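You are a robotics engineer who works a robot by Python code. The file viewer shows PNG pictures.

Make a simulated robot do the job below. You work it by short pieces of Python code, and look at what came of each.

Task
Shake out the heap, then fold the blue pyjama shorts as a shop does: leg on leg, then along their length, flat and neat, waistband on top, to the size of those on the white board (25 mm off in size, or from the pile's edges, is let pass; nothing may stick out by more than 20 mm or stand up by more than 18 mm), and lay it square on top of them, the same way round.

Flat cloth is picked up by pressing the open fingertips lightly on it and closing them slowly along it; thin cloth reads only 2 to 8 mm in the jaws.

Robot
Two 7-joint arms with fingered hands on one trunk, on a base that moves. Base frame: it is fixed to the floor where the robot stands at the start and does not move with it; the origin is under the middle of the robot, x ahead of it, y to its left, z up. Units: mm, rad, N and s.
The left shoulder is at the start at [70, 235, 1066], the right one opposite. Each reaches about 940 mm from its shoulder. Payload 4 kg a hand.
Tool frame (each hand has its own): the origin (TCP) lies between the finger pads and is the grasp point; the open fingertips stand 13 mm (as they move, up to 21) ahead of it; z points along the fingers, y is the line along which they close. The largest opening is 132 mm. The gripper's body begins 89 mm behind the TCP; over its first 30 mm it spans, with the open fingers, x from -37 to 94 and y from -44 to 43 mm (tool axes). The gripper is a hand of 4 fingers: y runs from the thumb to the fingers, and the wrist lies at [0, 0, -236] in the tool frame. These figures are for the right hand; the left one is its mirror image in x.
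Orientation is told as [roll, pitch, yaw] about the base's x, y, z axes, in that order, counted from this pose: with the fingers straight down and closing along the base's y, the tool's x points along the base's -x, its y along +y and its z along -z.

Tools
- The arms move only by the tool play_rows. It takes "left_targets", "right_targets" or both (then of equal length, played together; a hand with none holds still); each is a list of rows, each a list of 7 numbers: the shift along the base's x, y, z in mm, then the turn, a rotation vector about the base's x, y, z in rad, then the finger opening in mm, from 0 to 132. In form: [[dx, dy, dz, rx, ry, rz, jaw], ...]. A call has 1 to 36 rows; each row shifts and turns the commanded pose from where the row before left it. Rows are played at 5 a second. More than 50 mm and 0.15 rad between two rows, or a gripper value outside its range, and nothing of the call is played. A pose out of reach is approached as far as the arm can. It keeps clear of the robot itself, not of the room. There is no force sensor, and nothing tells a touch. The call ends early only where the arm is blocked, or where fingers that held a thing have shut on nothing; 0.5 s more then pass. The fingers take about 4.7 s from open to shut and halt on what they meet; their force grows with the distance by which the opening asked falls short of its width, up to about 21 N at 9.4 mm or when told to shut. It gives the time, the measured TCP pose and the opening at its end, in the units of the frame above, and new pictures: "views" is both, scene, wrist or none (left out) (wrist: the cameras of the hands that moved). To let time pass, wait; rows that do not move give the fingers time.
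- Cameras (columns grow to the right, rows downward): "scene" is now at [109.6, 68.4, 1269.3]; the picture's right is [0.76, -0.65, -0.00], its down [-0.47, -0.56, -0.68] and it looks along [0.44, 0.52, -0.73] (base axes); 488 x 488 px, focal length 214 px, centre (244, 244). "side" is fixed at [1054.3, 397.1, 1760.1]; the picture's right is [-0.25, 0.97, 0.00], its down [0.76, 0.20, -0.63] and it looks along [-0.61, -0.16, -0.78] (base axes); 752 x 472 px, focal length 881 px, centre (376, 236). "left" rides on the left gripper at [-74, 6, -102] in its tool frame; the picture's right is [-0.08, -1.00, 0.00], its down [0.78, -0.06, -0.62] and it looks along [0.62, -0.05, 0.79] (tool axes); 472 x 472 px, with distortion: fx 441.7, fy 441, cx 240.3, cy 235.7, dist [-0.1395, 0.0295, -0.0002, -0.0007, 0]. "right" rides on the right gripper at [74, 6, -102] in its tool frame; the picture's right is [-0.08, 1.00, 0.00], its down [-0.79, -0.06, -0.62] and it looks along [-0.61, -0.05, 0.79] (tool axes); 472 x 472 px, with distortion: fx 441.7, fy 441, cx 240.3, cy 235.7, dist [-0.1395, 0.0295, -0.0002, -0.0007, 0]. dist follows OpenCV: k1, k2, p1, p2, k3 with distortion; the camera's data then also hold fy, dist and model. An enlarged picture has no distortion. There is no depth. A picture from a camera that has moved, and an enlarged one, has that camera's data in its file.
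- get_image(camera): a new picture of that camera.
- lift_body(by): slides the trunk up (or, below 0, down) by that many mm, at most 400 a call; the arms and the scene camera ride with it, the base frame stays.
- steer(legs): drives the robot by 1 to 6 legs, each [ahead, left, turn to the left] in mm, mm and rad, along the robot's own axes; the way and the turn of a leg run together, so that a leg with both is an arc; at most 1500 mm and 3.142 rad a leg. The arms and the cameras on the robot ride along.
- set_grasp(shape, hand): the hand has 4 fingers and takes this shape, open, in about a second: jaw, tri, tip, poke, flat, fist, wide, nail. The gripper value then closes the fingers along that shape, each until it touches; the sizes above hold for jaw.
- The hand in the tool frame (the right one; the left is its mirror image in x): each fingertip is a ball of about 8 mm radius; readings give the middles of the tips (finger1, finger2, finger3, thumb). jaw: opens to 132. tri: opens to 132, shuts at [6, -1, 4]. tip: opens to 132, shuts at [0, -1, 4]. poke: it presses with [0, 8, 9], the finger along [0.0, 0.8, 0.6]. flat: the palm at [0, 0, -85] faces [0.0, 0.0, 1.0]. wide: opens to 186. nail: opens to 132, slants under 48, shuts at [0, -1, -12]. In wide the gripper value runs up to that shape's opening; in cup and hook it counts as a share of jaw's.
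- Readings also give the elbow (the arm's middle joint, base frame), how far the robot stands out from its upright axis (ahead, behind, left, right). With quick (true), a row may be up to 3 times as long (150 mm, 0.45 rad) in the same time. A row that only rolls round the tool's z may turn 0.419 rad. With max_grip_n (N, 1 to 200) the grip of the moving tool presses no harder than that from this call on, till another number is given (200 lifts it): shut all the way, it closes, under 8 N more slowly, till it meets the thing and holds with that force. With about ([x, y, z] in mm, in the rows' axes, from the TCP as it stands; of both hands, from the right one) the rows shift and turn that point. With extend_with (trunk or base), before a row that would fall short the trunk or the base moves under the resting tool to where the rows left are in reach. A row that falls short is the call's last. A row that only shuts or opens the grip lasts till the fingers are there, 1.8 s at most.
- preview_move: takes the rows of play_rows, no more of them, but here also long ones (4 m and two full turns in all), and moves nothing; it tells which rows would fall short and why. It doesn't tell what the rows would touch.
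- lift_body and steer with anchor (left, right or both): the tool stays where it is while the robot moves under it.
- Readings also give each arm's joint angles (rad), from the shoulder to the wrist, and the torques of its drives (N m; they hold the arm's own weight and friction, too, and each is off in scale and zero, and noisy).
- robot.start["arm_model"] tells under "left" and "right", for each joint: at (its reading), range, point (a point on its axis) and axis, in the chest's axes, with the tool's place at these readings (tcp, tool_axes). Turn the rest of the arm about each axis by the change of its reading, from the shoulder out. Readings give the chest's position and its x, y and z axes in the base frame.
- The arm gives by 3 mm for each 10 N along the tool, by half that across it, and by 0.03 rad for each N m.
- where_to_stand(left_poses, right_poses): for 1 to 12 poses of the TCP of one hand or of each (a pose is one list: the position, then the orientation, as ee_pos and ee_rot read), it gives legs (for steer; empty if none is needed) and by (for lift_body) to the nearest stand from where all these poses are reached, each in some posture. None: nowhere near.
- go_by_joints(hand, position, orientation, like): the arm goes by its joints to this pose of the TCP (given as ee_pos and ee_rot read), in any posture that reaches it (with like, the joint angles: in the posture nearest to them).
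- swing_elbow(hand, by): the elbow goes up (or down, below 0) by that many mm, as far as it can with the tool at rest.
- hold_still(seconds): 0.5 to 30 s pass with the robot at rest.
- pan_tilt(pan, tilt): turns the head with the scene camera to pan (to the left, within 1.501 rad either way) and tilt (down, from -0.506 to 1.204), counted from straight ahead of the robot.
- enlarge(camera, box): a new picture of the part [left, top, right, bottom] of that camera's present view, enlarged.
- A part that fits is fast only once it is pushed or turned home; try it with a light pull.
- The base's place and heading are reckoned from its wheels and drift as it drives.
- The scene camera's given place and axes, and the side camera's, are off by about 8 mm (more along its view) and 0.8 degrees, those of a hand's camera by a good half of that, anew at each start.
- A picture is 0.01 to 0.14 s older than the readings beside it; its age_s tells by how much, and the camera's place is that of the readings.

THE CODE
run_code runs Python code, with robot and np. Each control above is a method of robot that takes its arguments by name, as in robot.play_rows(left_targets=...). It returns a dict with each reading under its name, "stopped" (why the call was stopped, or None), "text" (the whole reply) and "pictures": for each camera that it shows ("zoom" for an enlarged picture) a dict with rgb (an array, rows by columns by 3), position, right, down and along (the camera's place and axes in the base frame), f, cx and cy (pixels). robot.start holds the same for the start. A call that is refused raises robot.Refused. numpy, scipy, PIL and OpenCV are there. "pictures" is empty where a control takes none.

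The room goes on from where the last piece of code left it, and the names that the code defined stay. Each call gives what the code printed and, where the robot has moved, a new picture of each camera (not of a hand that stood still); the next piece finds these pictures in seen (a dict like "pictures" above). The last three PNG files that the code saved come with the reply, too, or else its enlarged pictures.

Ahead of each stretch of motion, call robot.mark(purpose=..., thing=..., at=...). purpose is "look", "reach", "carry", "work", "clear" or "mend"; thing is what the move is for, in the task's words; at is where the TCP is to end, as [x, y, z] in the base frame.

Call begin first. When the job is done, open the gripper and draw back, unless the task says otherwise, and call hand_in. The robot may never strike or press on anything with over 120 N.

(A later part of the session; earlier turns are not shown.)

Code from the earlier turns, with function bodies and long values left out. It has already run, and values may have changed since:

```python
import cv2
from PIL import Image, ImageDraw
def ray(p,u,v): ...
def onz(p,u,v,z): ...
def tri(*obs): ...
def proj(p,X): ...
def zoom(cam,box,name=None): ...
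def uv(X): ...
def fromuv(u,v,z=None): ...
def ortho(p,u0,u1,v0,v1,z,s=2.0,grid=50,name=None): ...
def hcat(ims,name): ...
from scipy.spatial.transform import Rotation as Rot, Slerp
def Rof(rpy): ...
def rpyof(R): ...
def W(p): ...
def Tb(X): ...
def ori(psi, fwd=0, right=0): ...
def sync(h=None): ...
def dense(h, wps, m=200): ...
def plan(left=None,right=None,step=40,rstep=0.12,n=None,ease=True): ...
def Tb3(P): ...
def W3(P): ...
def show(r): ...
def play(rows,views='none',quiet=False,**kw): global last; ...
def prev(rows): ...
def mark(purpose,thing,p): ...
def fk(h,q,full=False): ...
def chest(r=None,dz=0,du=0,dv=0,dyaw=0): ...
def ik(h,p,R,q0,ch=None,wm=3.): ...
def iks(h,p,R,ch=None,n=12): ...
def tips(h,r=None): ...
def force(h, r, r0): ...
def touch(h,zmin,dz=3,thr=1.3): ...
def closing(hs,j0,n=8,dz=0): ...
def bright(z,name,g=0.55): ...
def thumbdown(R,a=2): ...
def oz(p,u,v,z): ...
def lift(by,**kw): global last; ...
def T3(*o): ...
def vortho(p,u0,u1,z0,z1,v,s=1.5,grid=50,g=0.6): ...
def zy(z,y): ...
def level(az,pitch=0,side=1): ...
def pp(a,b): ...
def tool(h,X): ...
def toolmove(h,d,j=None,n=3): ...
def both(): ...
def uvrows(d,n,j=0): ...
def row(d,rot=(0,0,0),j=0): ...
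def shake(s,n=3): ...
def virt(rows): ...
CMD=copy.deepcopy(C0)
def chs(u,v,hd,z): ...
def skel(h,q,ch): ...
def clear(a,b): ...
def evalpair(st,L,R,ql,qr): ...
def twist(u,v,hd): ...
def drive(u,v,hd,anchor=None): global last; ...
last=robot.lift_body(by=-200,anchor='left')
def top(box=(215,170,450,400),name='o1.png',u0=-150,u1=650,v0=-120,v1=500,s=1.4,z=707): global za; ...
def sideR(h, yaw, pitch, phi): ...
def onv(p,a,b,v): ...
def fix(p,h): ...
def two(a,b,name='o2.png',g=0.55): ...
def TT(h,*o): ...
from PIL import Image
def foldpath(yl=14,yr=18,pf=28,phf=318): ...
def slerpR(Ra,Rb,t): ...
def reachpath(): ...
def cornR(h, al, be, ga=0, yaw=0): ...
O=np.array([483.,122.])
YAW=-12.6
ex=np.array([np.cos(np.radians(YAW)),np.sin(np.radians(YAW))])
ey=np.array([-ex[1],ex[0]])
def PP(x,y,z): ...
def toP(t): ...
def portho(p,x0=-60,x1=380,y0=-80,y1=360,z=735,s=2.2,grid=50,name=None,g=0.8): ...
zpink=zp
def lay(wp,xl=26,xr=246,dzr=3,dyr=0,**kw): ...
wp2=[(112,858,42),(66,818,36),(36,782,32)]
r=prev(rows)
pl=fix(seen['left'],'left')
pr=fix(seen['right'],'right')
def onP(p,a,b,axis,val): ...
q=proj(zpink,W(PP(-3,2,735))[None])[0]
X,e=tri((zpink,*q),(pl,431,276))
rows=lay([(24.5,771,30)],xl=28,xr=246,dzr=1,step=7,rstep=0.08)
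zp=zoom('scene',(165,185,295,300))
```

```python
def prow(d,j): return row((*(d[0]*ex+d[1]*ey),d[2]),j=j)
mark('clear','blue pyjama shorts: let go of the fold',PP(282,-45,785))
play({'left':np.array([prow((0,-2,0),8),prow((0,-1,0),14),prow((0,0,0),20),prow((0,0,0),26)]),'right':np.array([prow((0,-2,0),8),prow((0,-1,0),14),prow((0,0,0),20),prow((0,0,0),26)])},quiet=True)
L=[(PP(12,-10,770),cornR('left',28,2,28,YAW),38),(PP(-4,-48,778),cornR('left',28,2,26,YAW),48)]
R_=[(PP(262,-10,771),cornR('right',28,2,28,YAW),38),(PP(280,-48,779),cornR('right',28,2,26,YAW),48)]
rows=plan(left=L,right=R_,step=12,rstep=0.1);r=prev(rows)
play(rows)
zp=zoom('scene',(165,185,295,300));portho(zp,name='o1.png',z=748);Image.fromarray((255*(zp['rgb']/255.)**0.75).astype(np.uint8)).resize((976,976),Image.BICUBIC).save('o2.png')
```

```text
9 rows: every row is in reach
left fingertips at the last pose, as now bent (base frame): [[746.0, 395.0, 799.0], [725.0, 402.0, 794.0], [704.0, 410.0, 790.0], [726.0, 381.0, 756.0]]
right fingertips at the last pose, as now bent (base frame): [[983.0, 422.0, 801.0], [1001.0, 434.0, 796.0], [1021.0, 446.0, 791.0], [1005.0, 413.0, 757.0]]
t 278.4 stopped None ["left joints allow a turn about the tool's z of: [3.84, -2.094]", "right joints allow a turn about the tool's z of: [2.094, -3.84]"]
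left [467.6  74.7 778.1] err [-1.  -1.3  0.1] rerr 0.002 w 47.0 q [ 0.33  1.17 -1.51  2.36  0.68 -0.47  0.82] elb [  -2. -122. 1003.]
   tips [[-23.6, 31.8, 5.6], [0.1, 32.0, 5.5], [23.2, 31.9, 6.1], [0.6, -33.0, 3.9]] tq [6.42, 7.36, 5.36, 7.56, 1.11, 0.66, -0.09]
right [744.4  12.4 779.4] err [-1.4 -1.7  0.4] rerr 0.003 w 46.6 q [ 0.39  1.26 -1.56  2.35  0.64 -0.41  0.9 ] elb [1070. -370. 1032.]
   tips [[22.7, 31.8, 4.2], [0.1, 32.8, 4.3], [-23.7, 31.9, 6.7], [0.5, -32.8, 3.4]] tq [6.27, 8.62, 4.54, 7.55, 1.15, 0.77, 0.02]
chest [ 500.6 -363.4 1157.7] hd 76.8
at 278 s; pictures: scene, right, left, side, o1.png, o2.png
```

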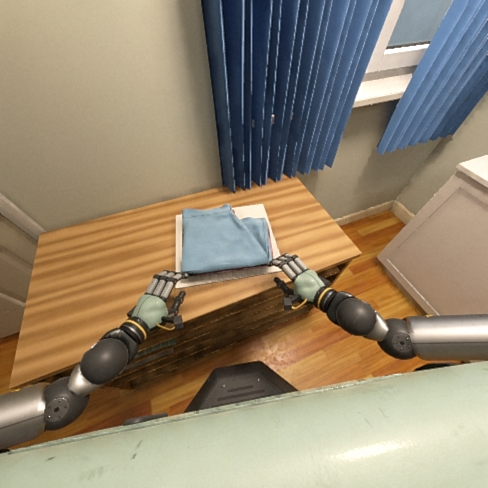

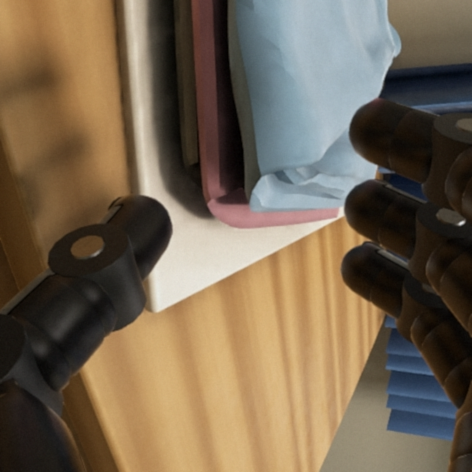

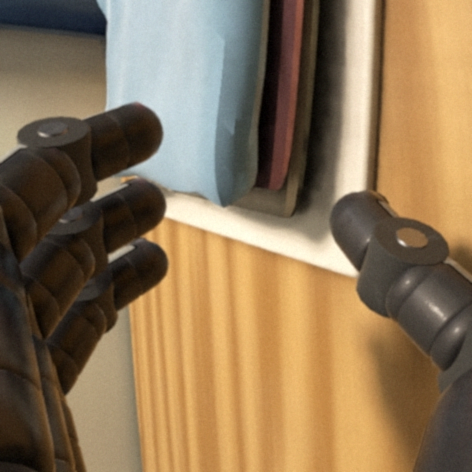

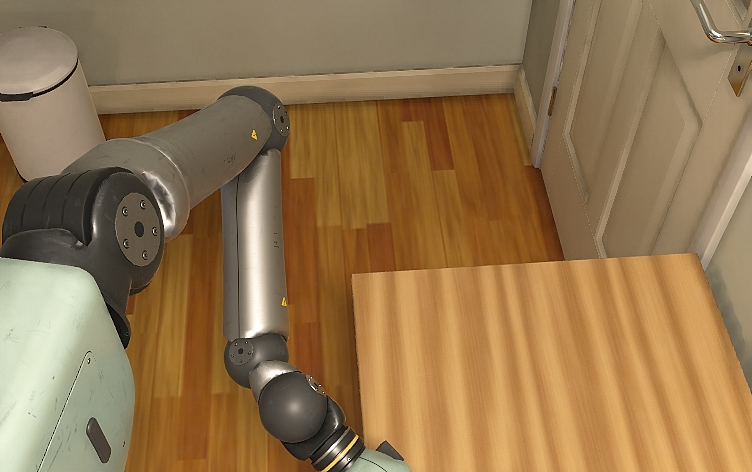

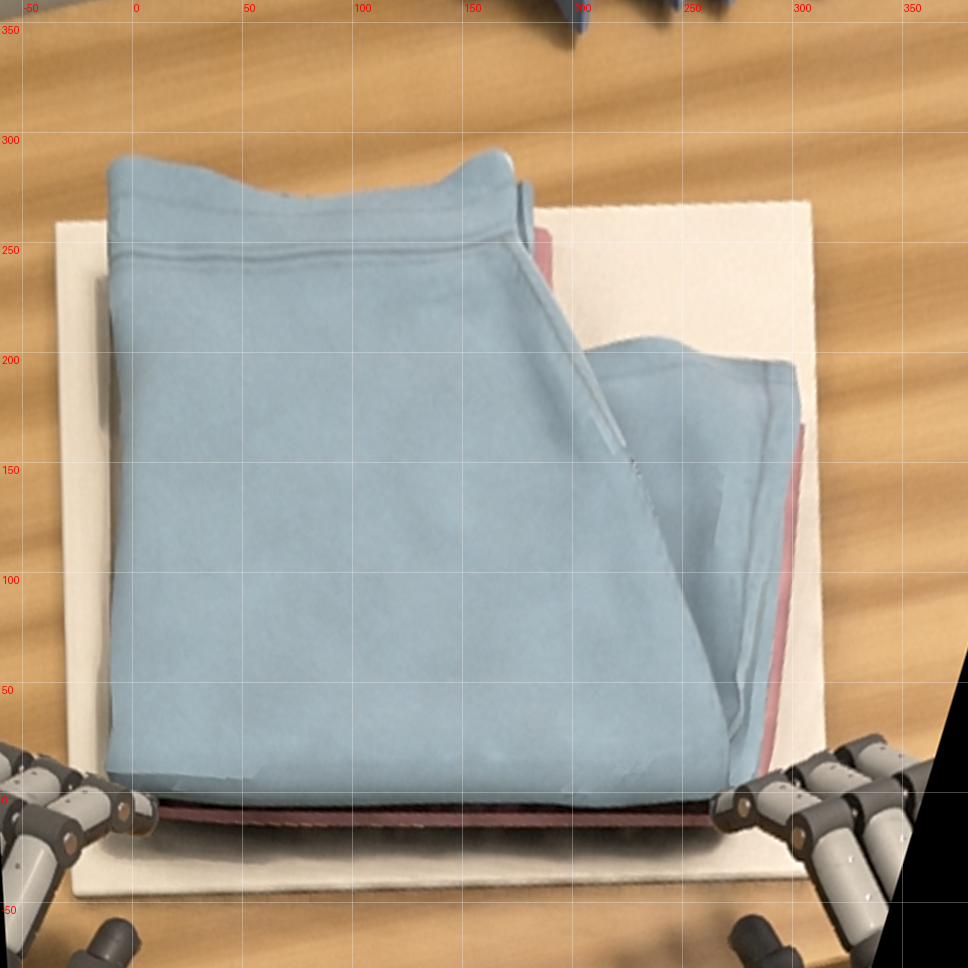

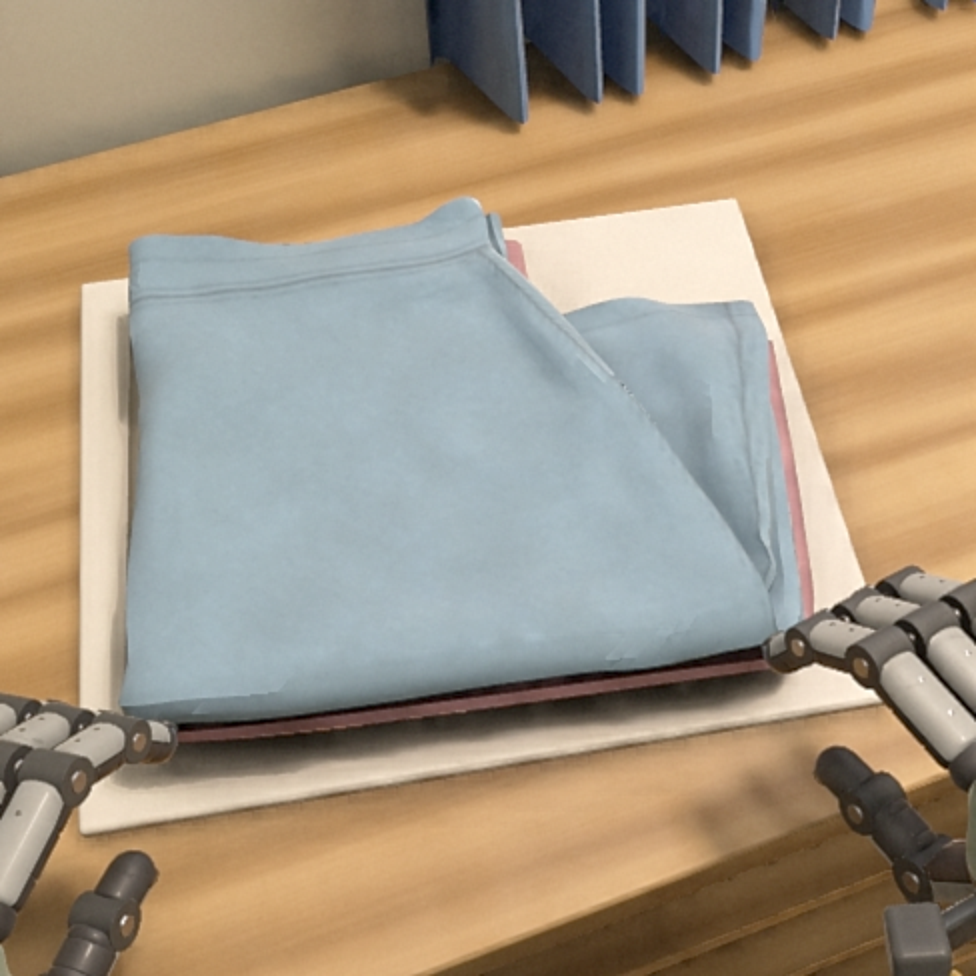

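```python
zr=fix(zoom('right',(170,0,420,250)),'right');zl=fix(zoom('left',(80,0,320,240)),'left')
two(zl,zr,'o1.png',g=0.8)
zr2=fix(zoom('right',(330,0,420,100)),'right');zs2=zoom('scene',(212,198,252,238));two(zr2,zs2,'o2.png',g=0.9)
print('cams',toP(Tb(zl['position'])).round(),toP(Tb(zr['position'])).round())
def pvortho(p,x0,x1,z0,z1,y,s=3,grid=25,g=0.7):
    xs=np.arange(x0,x1,1/s);zz=np.arange(z1,z0,-1/s);X,Z=np.meshgrid(xs,zz)
    T=np.stack([O[0]+X*ex[0]+y*ey[0],O[1]+X*ex[1]+y*ey[1],Z],-1).reshape(-1,3)
    q=proj(p,W3(T)).reshape(*X.shape,2).astype(np.float32)
    im=cv2.remap(np.ascontiguousarray(p['rgb']),q[...,0]-.5,q[...,1]-.5,cv2.INTER_CUBIC);im=Image.fromarray((255*(im/255.)**g).astype(np.uint8));d=ImageDraw.Draw(im,'RGBA')
    for x in range(int(np.ceil(x0/grid)*grid),int(x1),grid): d.line([((x-x0)*s,0),((x-x0)*s,im.size[1])],fill=(255,255,255,60));d.text(((x-x0)*s+2,2),str(x),fill=(255,0,0,255))
    for z in range(int(np.ceil(z0/grid)*grid),int(z1),grid): d.line([(0,(z1-z)*s),(im.size[0],(z1-z)*s)],fill=(255,255,255,60));d.text((2,(z1-z)*s+2),str(z),fill=(255,0,0,255))
    return im
hcat([pvortho(zl,-50,110,680,830,0,s=4),pvortho(zr,150,320,680,830,0,s=4)],'o3.png')
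```

```text
cams [  14. -156.  842.] [ 260. -159.  839.]
at 278 s; pictures: o1.png, o2.png, o3.png
```

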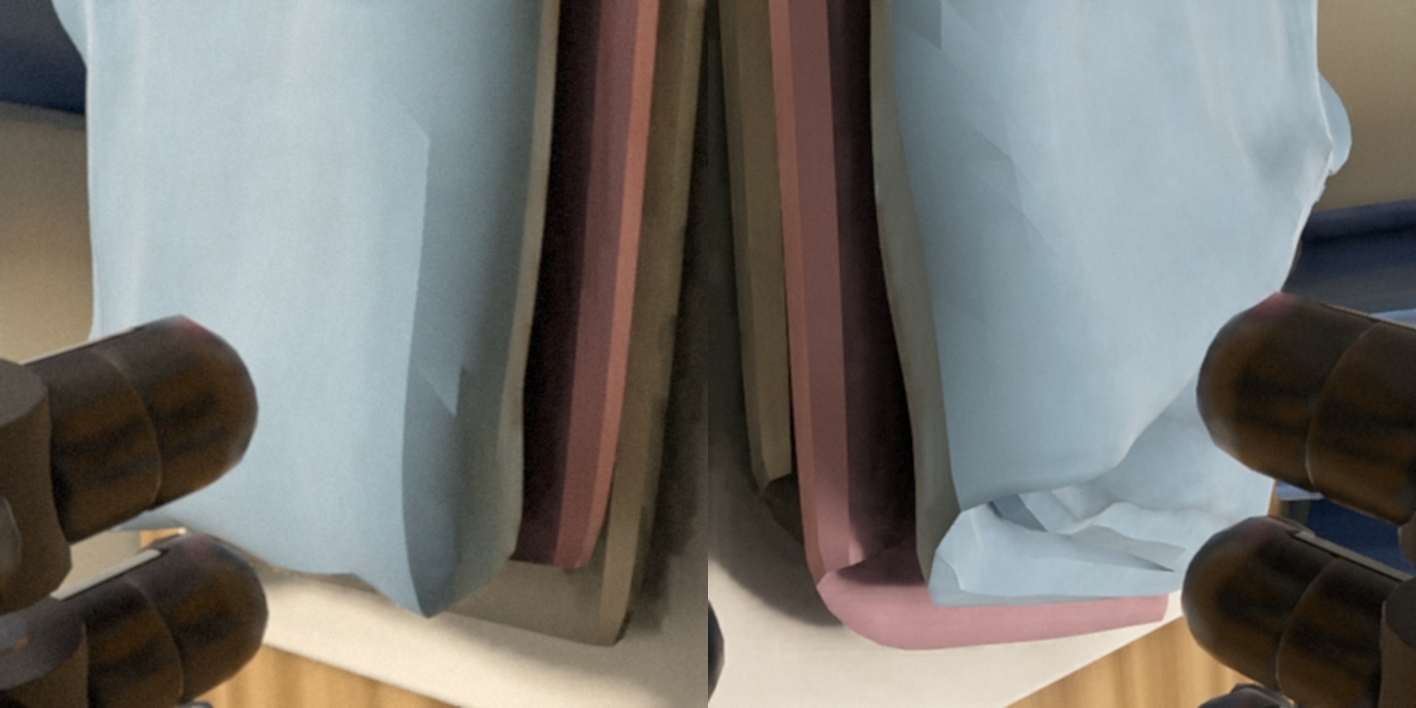

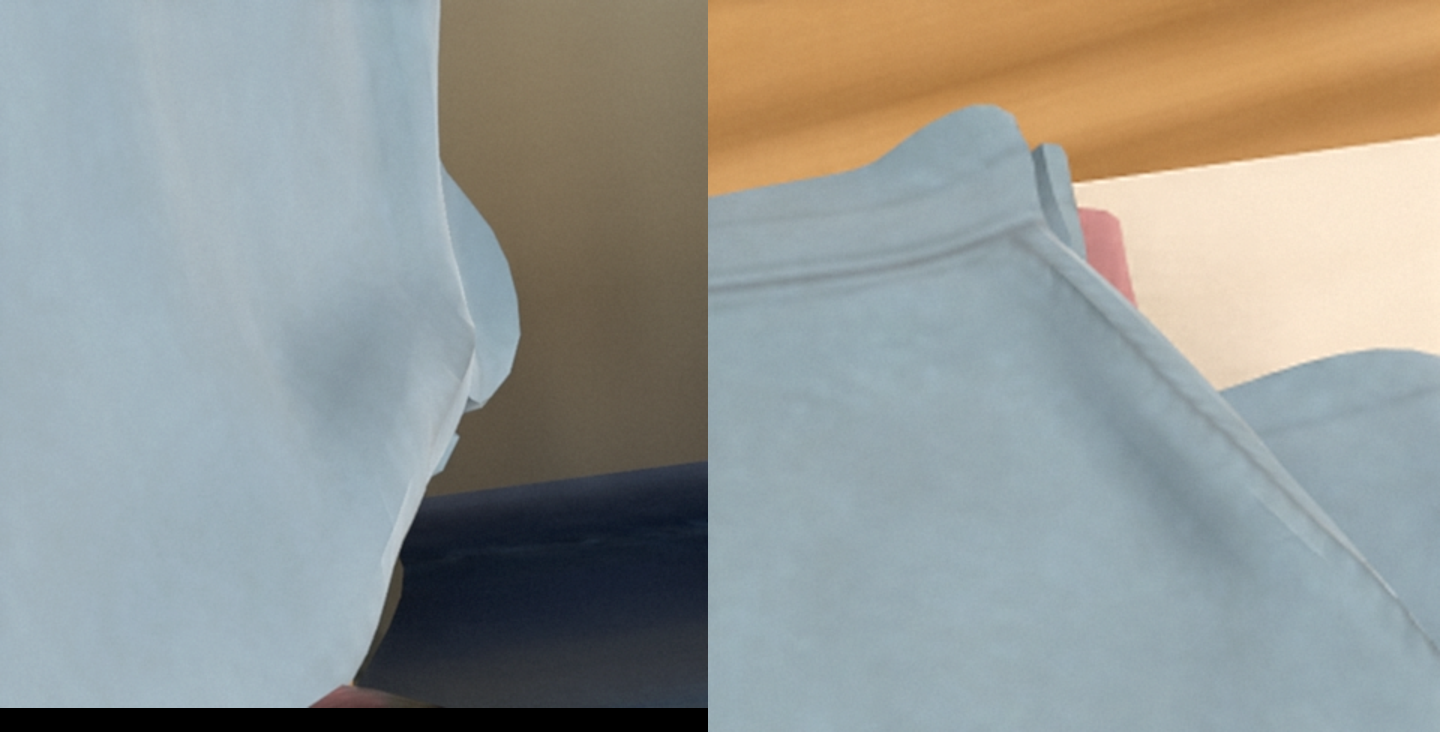

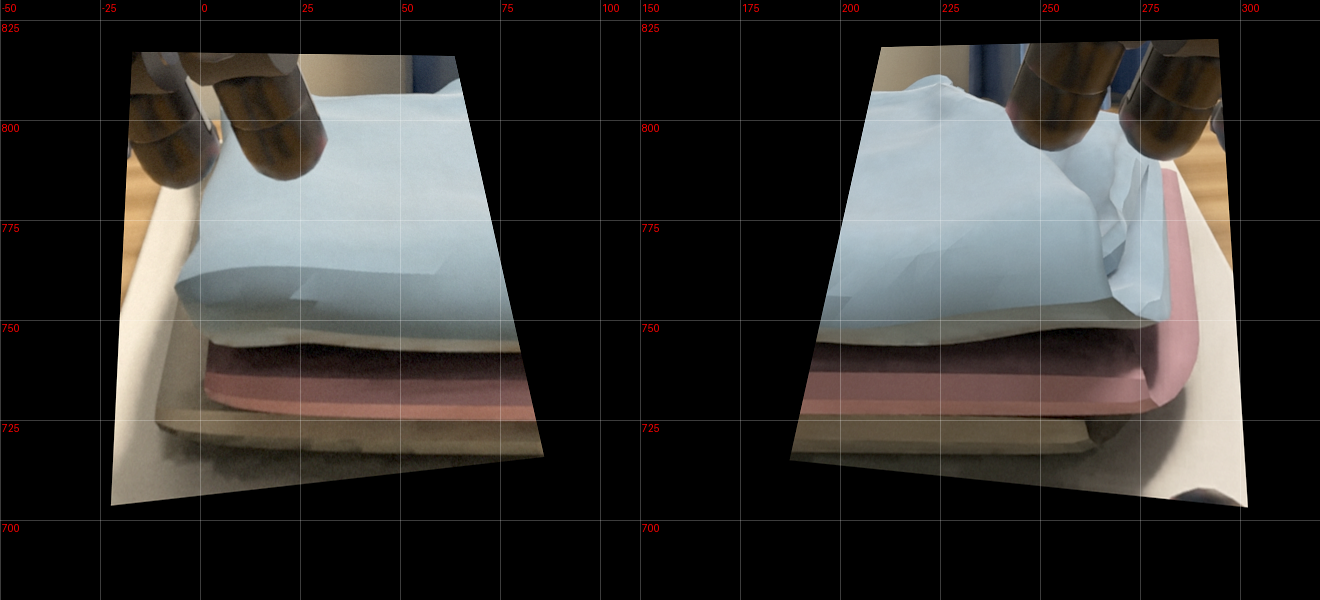

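```python
def P3(*o):
    X,e=tri(*o);return toP(Tb(X)).round(),e
print('waist corner',P3((zr2,510/1.5,372/1.5),(zs2,305/1.5,113/1.5)),'peak',P3((zr2,520/1.5,320/1.5),(zs2,275/1.5,104/1.5)))
print('lower waist tip',P3((zr2,459/1.5,436/1.5),(zs2,338/1.5,143/1.5)))
print('left fold tip',P3((zl,428/1.5,617/1.5),(zp,121/2,708/2)))
print('pink leg corner',P3((zr,(1168-708)/1.5,620/1.5),(zp,772/2,341/2)))
# side seam: intersect the curves seen by the right hand camera and by the scene camera
seamS=np.array([(490,245),(520,275),(550,307),(580,340),(612,372),(640,410),(680,463),(720,520),(750,560),(768,590),(773,620)])/2
seamR=[(zr2,a/1.5,b/1.5) for a,b in[(473,328),(470,375),(450,430),(425,490),(400,555),(375,630),(357,680)]]+[(zr,(a-708)/1.5,b/1.5) for a,b in[(1195,378),(1160,415),(1120,462),(1080,480),(1020,492),(962,510)]]
ss=np.concatenate([np.linspace(seamS[i],seamS[i+1],20) for i in range(len(seamS)-1)])
for o in seamR:
    best=min(((tri(o,(zp,*s))[1][0],i) for i,s in enumerate(ss)))
    print(P3(o,(zp,*ss[best[1]])),(ss[best[1]]*2).round())
zs3=zoom('scene',(238,225,283,280));bright(zs3,'o1.png',0.9)
```

```text
waist corner (array([170., 272., 764.]), [0.9, 0.9]) peak (array([164., 274., 765.]), [1.4, 1.4])
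lower waist tip (array([178., 269., 757.]), [0.0, 0.0])
left fold tip (array([ -8.,   3., 757.]), [1.4, 1.4])
pink leg corner (array([311., 183., 730.]), [0.5, 0.5])
(array([172., 236., 766.]), [1.4, 1.4]) [490. 245.]
(array([179., 227., 767.]), [0.0, 0.0]) [503. 258.]
(array([189., 204., 769.]), [0.0, 0.0]) [529. 285.]
(array([200., 182., 770.]), [0.1, 0.1]) [556. 314.]
(array([210., 158., 773.]), [0.1, 0.1]) [585. 345.]
(array([220., 134., 775.]), [0.0, 0.0]) [615. 376.]
(array([228., 110., 779.]), [0.0, 0.0]) [640. 410.]
(array([248.,  63., 774.]), [0.1, 0.1]) [701. 493.]
(array([254.,  44., 773.]), [0.0, 0.0]) [725. 526.]
(array([262.,  25., 772.]), [0.0, 0.0]) [751. 562.]
(array([265.,  25., 766.]), [0.0, 0.0]) [756. 569.]
(array([267.,  43., 746.]), [0.0, 0.0]) [748. 558.]
(array([271.,  57., 727.]), [0.0, 0.0]) [747. 556.]
at 278 s; pictures: o1.png
```

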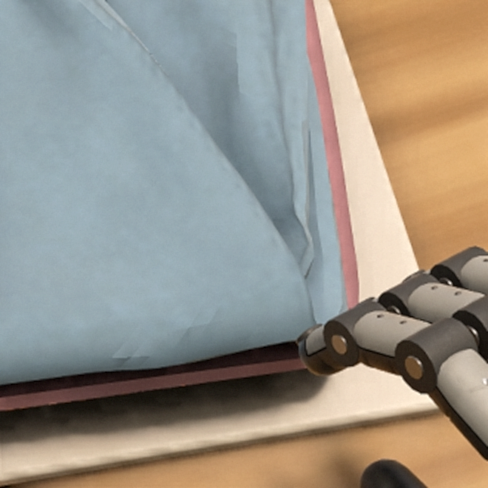

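```python
def backR(h,al,be):
    s=1 if h=='left' else -1;a,b=np.radians([al,be])
    z=np.array([s*np.sin(a)*np.cos(b),np.cos(a)*np.cos(b),-np.sin(b)]);y=np.array([0,0,-1.]);y=y-z*(y@z);y/=np.linalg.norm(y)
    M=Rot.from_euler('z',YAW,degrees=True).as_matrix();return zy(M@z,M@y)
def rollR(R,deg): return R@Rot.from_euler('z',deg,degrees=True).as_matrix()
R1=backR('right',22,4)
wps=[(PP(278,-45,835),rollR(cornR('right',27,20,0,YAW),-45),132),(PP(262,0,868),rollR(cornR('right',25,14,0,YAW),-105),132),(PP(235,72,868),rollR(cornR('right',23,7,0,YAW),-160),132),(PP(221,104,842),R1,132)]
rows=plan(right=wps,step=40,rstep=0.145);r=prev(rows)
q=np.array(last['right_joint angles'])
for p,R,_ in wps+[(PP(221,104,796),R1,0),(PP(170,245,796),R1,0)]:
    a=ik('right',p,R,q);q=a[0];print(a[0].round(2),round(a[1],1),toP(a[3]).round())
```

```text
25 rows: every row is in reach
right fingertips at the last pose, as now bent (base frame): [[949.0, 578.0, 810.0], [929.0, 567.0, 810.0], [908.0, 557.0, 810.0], [927.0, 570.0, 875.0]]
[ 0.    1.22 -1.12  2.47  0.65 -0.45 -0.24] 0.1 [ 677. -392. 1012.]
[ 0.08  1.11 -1.06  2.43  0.63 -0.49 -1.3 ] 0.1 [ 659. -376.  979.]
[ 0.36  0.93 -1.24  2.2   0.7  -0.45 -2.22] 0.0 [ 622. -316.  945.]
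[ 0.5   0.84 -1.42  2.02  0.8  -0.38 -2.52] 0.0 [ 598. -278.  935.]
[ 0.45  0.78 -1.42  1.89  0.82 -0.29 -2.49] 0.0 [ 584. -285.  918.]
[ 0.8   0.52 -1.56  1.44  0.67 -0.34 -2.17] 0.0 [ 509. -179.  937.]
at 278 s; pictures: scene, side
```

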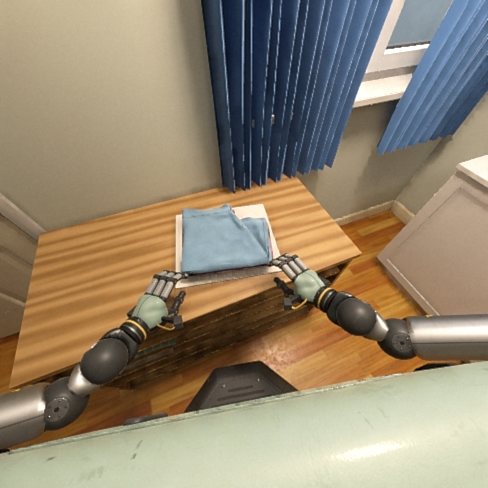

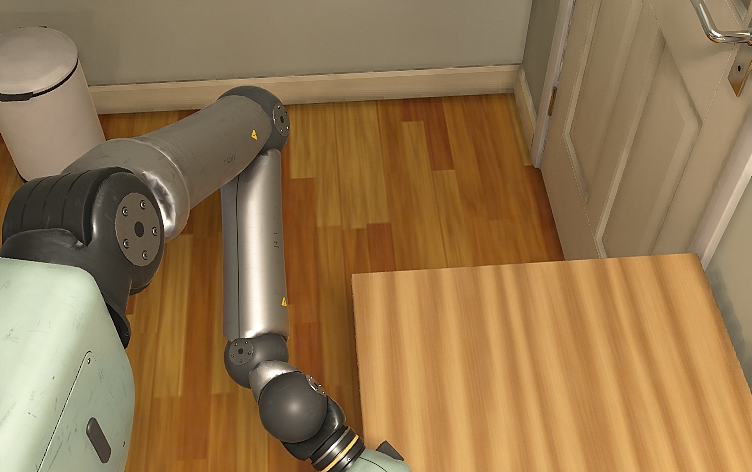

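```python
mark('work','blue pyjama shorts: pat the side seam flat',PP(221,104,798))
last=robot.set_grasp(shape='flat',hand='right');show(last)
jw=min(132,max(0,last['right_gripper_width']));print(jw)
```

```text
t 279.3 stopped None []
left [467.7  74.9 778.3] err [-1.  -1.1  0.3] rerr 0.002 w 47.0 q [ 0.33  1.17 -1.51  2.36  0.68 -0.47  0.82] elb [-1.000e+00 -1.220e+02  1.003e+03]
   tips [[-23.6, 31.8, 5.6], [0.1, 32.0, 5.5], [23.2, 31.9, 6.1], [-0.1, -34.4, 3.6]] tq [5.94, 7.79, 5.05, 7.84, 1.08, 0.71, -0.1]
right [744.4  12.6 779.5] err [-1.4 -1.4  0.5] rerr 0.003 w 0.0 q [ 0.39  1.26 -1.56  2.35  0.64 -0.41  0.9 ] elb [1070. -370. 1032.]
   tips [[22.8, 12.4, 14.6], [-0.5, 30.7, 16.5], [-22.9, 13.4, 14.1], [0.4, 20.2, 2.0]] tq [6.15, 9.19, 4.39, 7.63, 1.22, 0.85, 0.03]
chest [ 500.5 -363.5 1157.7] hd 76.8
0
at 279 s; pictures: scene, right, side
```

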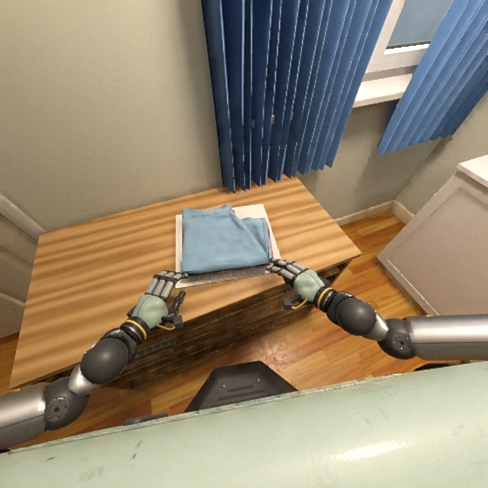

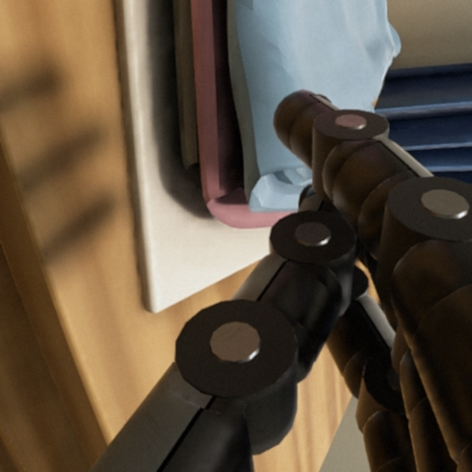

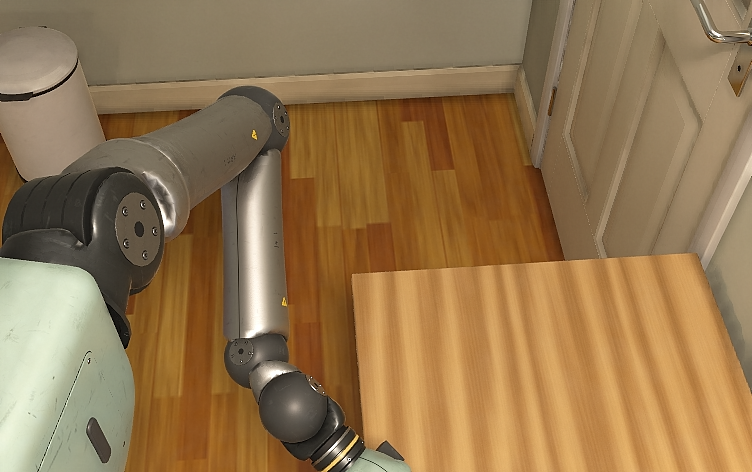

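```python
def toolpt(p,h,a,b,x,r=None):
    r=r or last;R=Rof(r[h+'_ee_rot']);P=np.array(r[h+'_ee_pos']);o,d=ray(p,a,b);o=R.T@(o-P);d=R.T@d
    return (o+d*(x-o[0])/d[0]).round(1)
p=fix(seen['right'],'right')
print('flat f1 tip',toolpt(p,'right',303,120,23),'dip',toolpt(p,'right',351,122,32),'pip',toolpt(p,'right',443,203,33),'thumb',toolpt(p,'right',313,235,9),toolpt(p,'right',236,342,10))
print('jaw shut: dip',toolpt(pr,'right',387,127,32),'thumb',toolpt(pr,'right',170,238,9),toolpt(pr,'right',40,330,10))
z1=zoom('scene',(262,245,332,315));bright(z1,'o1.png',0.7)
```

```text
flat f1 tip [23.  15.4 17.9] dip [32.  23.9 -5.2] pip [ 33.   32.1 -41.3] thumb [  9.   13.8 -17.6] [ 10.   -4.4 -49.3]
jaw shut: dip [32.  77.6 65.1] thumb [ 9.  27.7 60.4] [10.   7.2 30.9]
at 279 s; pictures: o1.png
```

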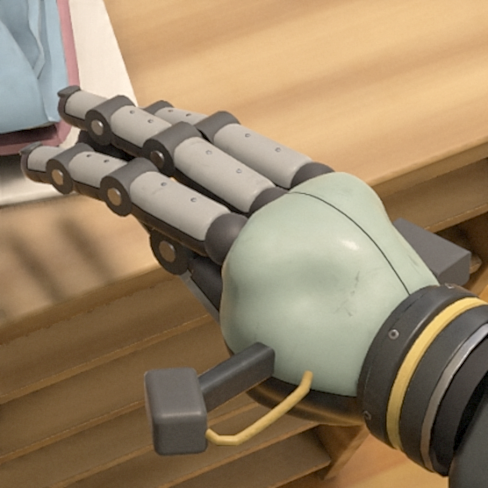

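```python
R1=backR('right',22,12);CMD['right'][2]=132.
wps=[(PP(278,-45,828),rollR(cornR('right',27,22,0,YAW),-45),132),(PP(264,-8,858),rollR(cornR('right',25,17,0,YAW),-105),132),(PP(240,58,858),rollR(cornR('right',23,13,0,YAW),-160),132),(PP(229,86,826),R1,132)]
rows=plan(right=wps,step=40,rstep=0.145);r=prev(rows)
if 'every row' in r['text']:
    play(rows)
    z1=zoom('scene',(200,205,310,315));bright(z1,'o1.png',0.7)
```

```text
25 rows: every row is in reach
right fingertips at the last pose, as now bent (base frame): [[955.0, 569.0, 811.0], [936.0, 556.0, 793.0], [915.0, 546.0, 811.0], [941.0, 546.0, 806.0]]
t 284.8 stopped None ["right joints allow a turn about the tool's z of: [6.109, -0.524]"]
left [467.2  75.  778.5] err [-1.5 -1.   0.5] rerr 0.002 w 47.0 q [ 0.33  1.17 -1.51  2.35  0.68 -0.46  0.82] elb [  -2. -122. 1004.]
   tips [[-23.6, 31.8, 5.6], [0.1, 32.0, 5.5], [23.2, 31.9, 6.1], [-0.1, -34.4, 3.6]] tq [5.69, 7.94, 4.95, 7.52, 1.04, 0.77, -0.02]
right [723.4 154.1 827. ] err [-1.9 -1.9  1. ] rerr 0.005 w 0.0 q [ 0.63  0.92 -1.57  2.12  0.8  -0.55 -2.46] elb [1026. -272.  967.]
   tips [[22.7, 10.2, 13.4], [0.1, 31.8, 15.0], [-22.8, 9.6, 14.4], [0.3, 24.0, -4.9]] tq [10.88, 5.4, 6.11, 7.48, 1.03, 0.77, 0.07]
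chest [ 500.5 -362.7 1158.5] hd 76.8
at 285 s; pictures: scene, right, side, o1.png
```

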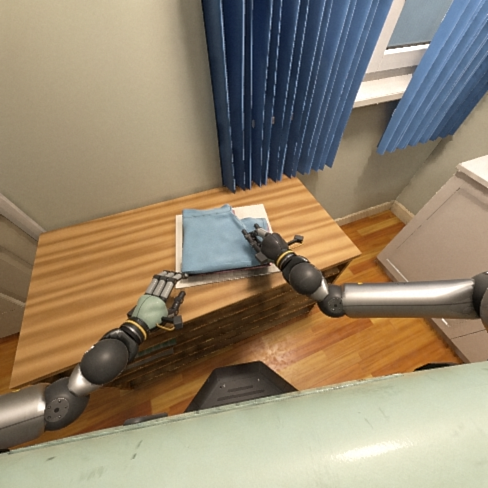

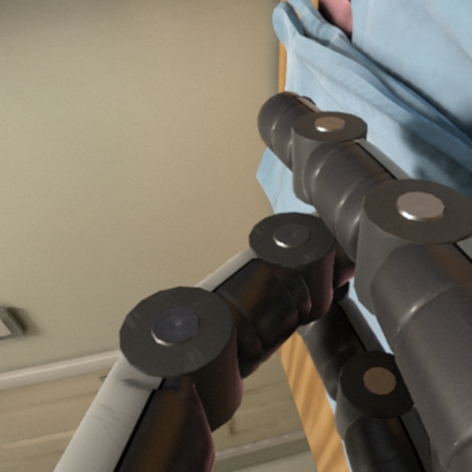

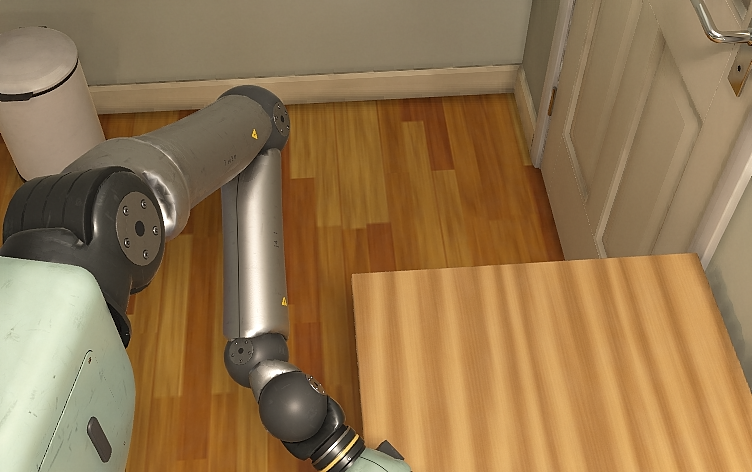

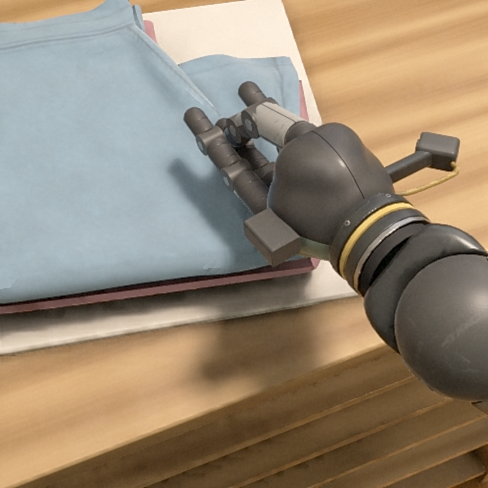

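```python
def upright(z,g=0.75,k=-1,s=2):
    im=np.rot90(z['rgb'],k);return Image.fromarray((255*(im/255.)**g).astype(np.uint8)).resize((im.shape[1]*s,im.shape[0]*s),Image.BICUBIC)
zb=fix(zoom('right',(240,0,472,232)),'right');upright(zb).save('o1.png');zb_before=zb
r0=last
play({'right':np.array([prow((0,0,-d),132) for d in (8,11,9,4)])},quiet=True)
def rep():
    r=last;print(round(CMD['right'][0][2],1),r['right_ee_pos'][2],force('right',r,r0),r['right_fingertips'],r['right_joint torques'])
rep()
for i in range(4):
    play({'right':np.array([prow((0,0,-3.5),132)])},quiet=True);rep()
    if force('right',last,r0)[2]>12: break
```

```text
794.0 795.5 [ 0.2 -2.1  3.1] [[22.7, 10.2, 13.4], [-0.5, 33.2, 15.5], [-22.8, 9.6, 14.4], [0.3, 25.4, -2.1]] [9.47, 5.15, 5.2, 6.1, 0.63, 0.3, -0.01]
790.5 792.8 [ 0.7 -3.3  3.2] [[22.7, 10.2, 13.4], [-0.3, 31.4, 17.2], [-22.8, 9.6, 14.4], [-0.1, 19.9, 2.2]] [9.15, 4.6, 4.95, 5.63, 0.69, 0.44, 0.01]
787.0 789.2 [ 0.5 -4.7  4.3] [[22.7, 10.2, 13.4], [0.9, 27.6, 16.7], [-22.8, 9.6, 14.4], [-0.6, 18.5, 3.4]] [9.75, 4.47, 5.06, 5.3, 0.63, 0.19, 0.03]
783.5 786.5 [ 1.1 -4.   5.2] [[22.7, 10.2, 13.4], [0.6, 25.8, 16.1], [-22.8, 9.6, 14.4], [-0.1, 18.3, 4.4]] [8.85, 4.73, 4.72, 5.38, 0.24, 0.12, 0.0]
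780.0 784.9 [ 1.6 -5.4  8.8] [[22.7, 9.8, 13.9], [0.6, 25.1, 16.2], [-22.8, 9.6, 14.4], [0.0, 17.5, 3.7]] [7.51, 4.41, 3.42, 4.27, -0.42, -0.45, -0.01]
at 289 s; pictures: scene, right, side, o1.png
```

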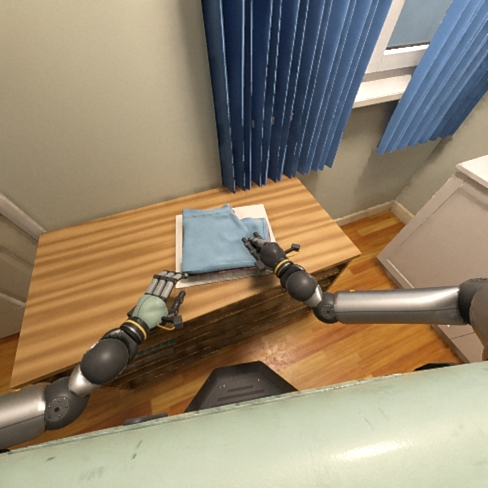

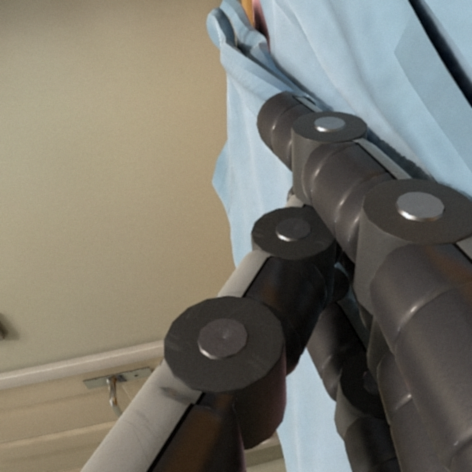

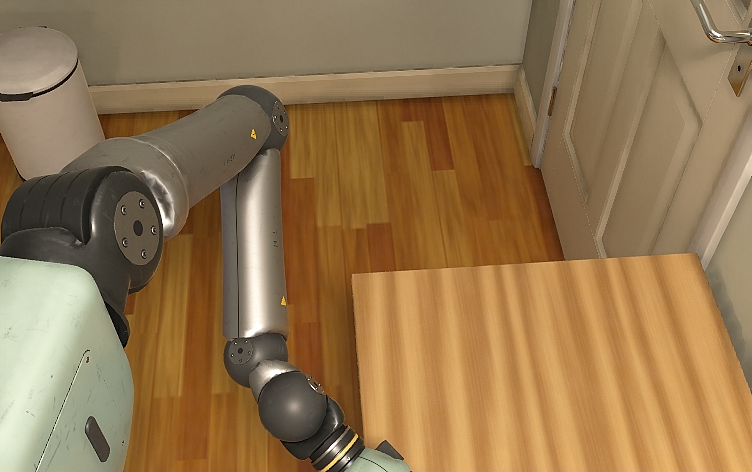

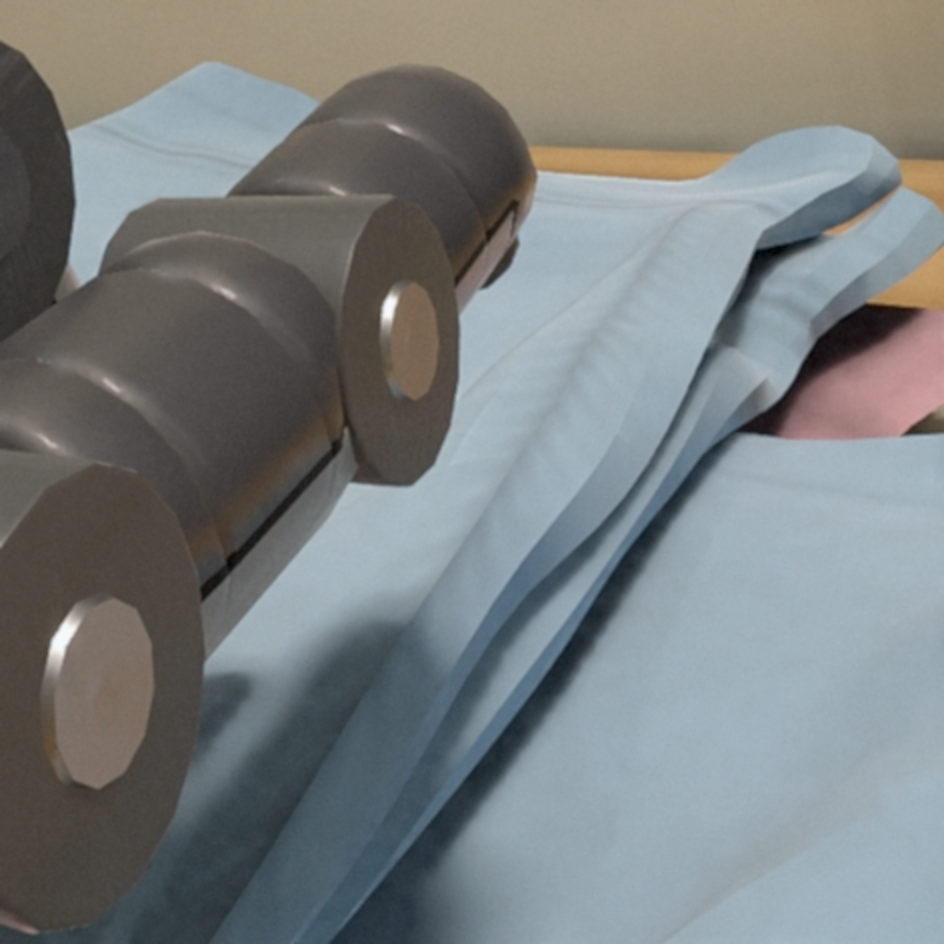

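```python
def pat(x,y,zc=781,zup=816,R=None,dwell=2):
    R=R1 if R is None else R
    c=toP(Tb(CMD['right'][0]))
    wp=[(PP(c[0],c[1],zup-8),CMD['right'][1],132),(PP((c[0]+x)/2,(c[1]+y)/2,zup+6),slerpR(CMD['right'][1],R,0.5),132),(PP(x,y,zup-6),R,132),(PP(x,y,zc),R,132)]
    rows=plan(right=wp,step=15,rstep=0.1)
    rows['right']=np.r_[rows['right'],np.array([prow((0,0,0),132)]*dwell)]
    play(rows,quiet=True);rep()
pat(200,163,779.5)
zb=fix(zoom('right',(170,0,472,302)),'right');upright(zb).save('o1.png')
pat(172,243,779.5)
z1=zoom('scene',(175,180,295,300));bright(z1,'o2.png',0.7)
```

```text
779.5 785.7 [  2.  -10.8  11.8] [[22.7, 9.8, 13.9], [-0.1, 26.3, 16.2], [-22.8, 9.6, 14.4], [-0.1, 16.8, 3.3]] [9.27, 4.24, 2.74, 3.37, -0.95, -0.71, 0.0]
779.5 785.3 [  2.7 -18.   10.9] [[22.7, 9.8, 13.9], [0.4, 27.6, 16.2], [-22.8, 9.6, 14.4], [0.2, 17.8, 2.9]] [12.66, 2.26, 4.19, 3.7, -0.49, -0.44, 0.02]
at 298 s; pictures: scene, right, side, o1.png, o2.png
```

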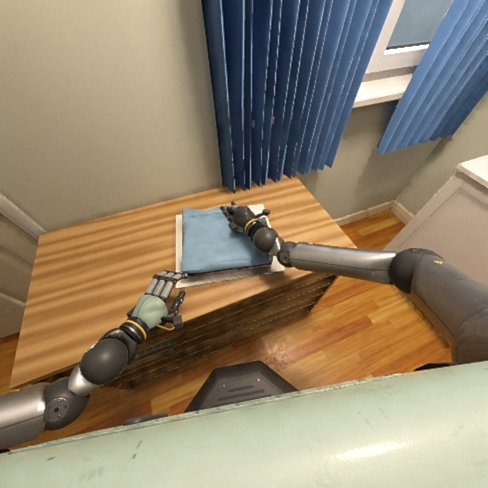

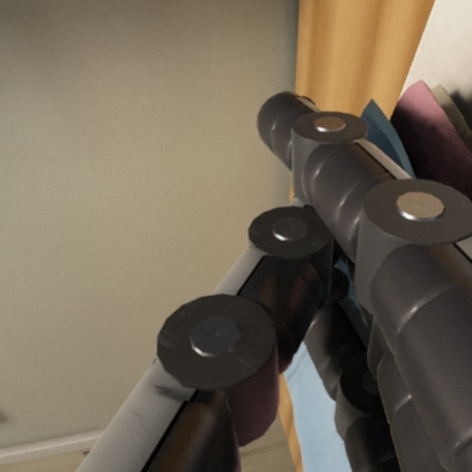

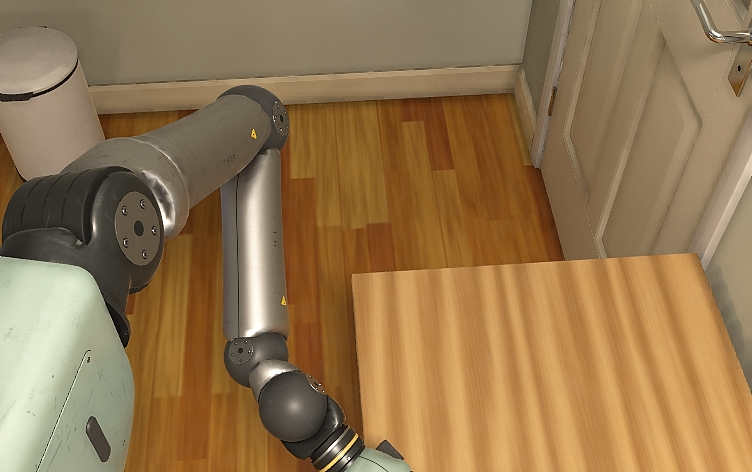

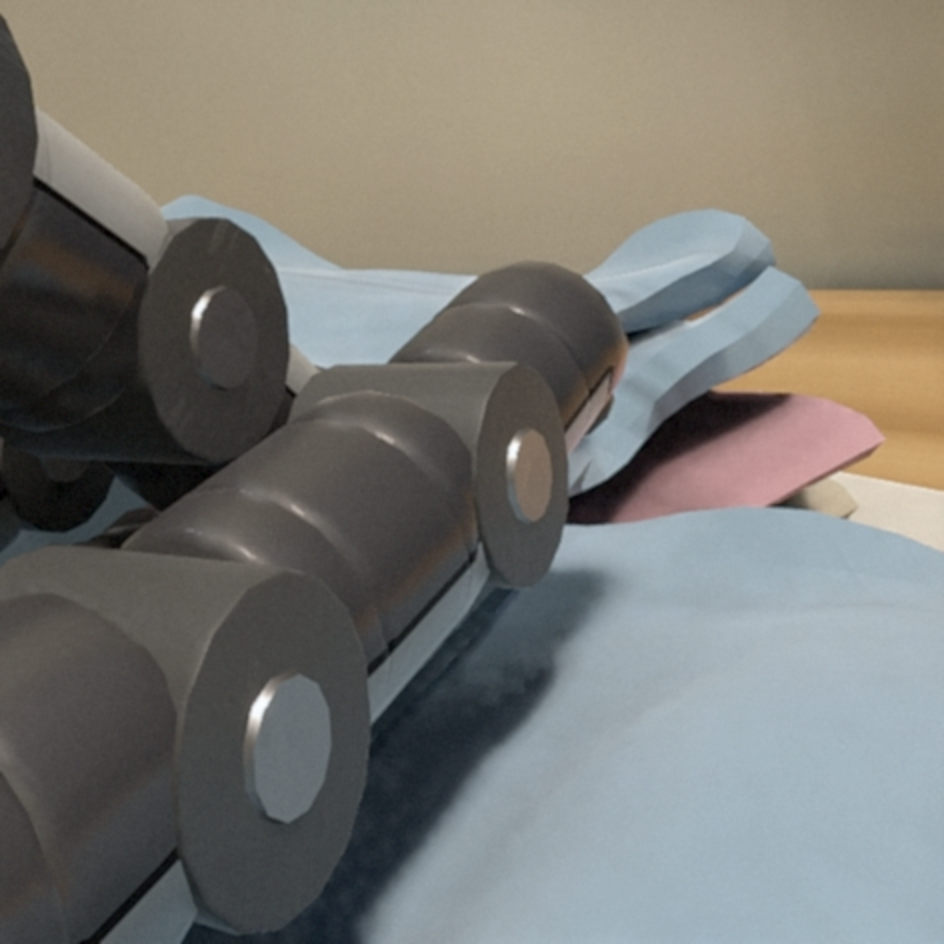

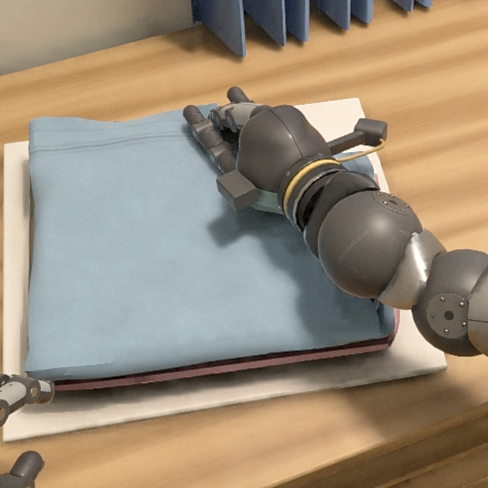

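```python
mark('clear','blue pyjama shorts: lift the hand off',PP(285,-50,826))
rows=plan(right=[(PP(174,238,812),R1,132),(PP(195,180,826),R1,132),(PP(229,86,826),R1,132)],step=25,rstep=0.1)
play(rows,quiet=True)
zb2=fix(zoom('right',(240,0,472,232)),'right');hcat([upright(zb_before,s=1).resize((708,708),Image.BICUBIC),upright(zb2,s=1).resize((708,708),Image.BICUBIC)],'o1.png')
rows=plan(right=[(PP(285,-50,826),R1,132)],step=30,rstep=0.1)
play(rows)
zb3=fix(zoom('right',(200,0,472,272)),'right');upright(zb3).save('o2.png')
zp2=zoom('scene',(165,185,295,300));portho(zp2,name='o3.png',z=748)
```

```text
t 302.3 stopped None ["right joints allow a turn about the tool's z of: [5.76, -0.175]"]
left [467.1  74.7 778.2] err [-1.6 -1.3  0.2] rerr 0.002 w 47.0 q [ 0.33  1.17 -1.51  2.35  0.68 -0.46  0.82] elb [-1.000e+00 -1.220e+02  1.004e+03]
   tips [[-23.6, 31.8, 5.6], [0.1, 32.0, 5.5], [23.2, 31.9, 6.1], [-0.1, -34.4, 3.6]] tq [5.87, 7.87, 5.05, 7.99, 1.18, 0.73, -0.14]
right [749.2   9.2 826.5] err [-1.  -1.9  0.5] rerr 0.006 w 0.0 q [ 0.35  1.14 -1.7   2.38  1.09 -0.28 -2.73] elb [1053. -364.  996.]
   tips [[22.7, 9.8, 13.9], [0.6, 31.0, 16.4], [-22.8, 9.6, 14.4], [0.3, 20.5, -3.0]] tq [4.13, 7.83, 2.96, 7.87, 0.85, 0.98, -0.03]
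chest [ 500.4 -363.2 1159.3] hd 76.8
at 302 s; pictures: scene, right, side, o1.png, o2.png, o3.png
```

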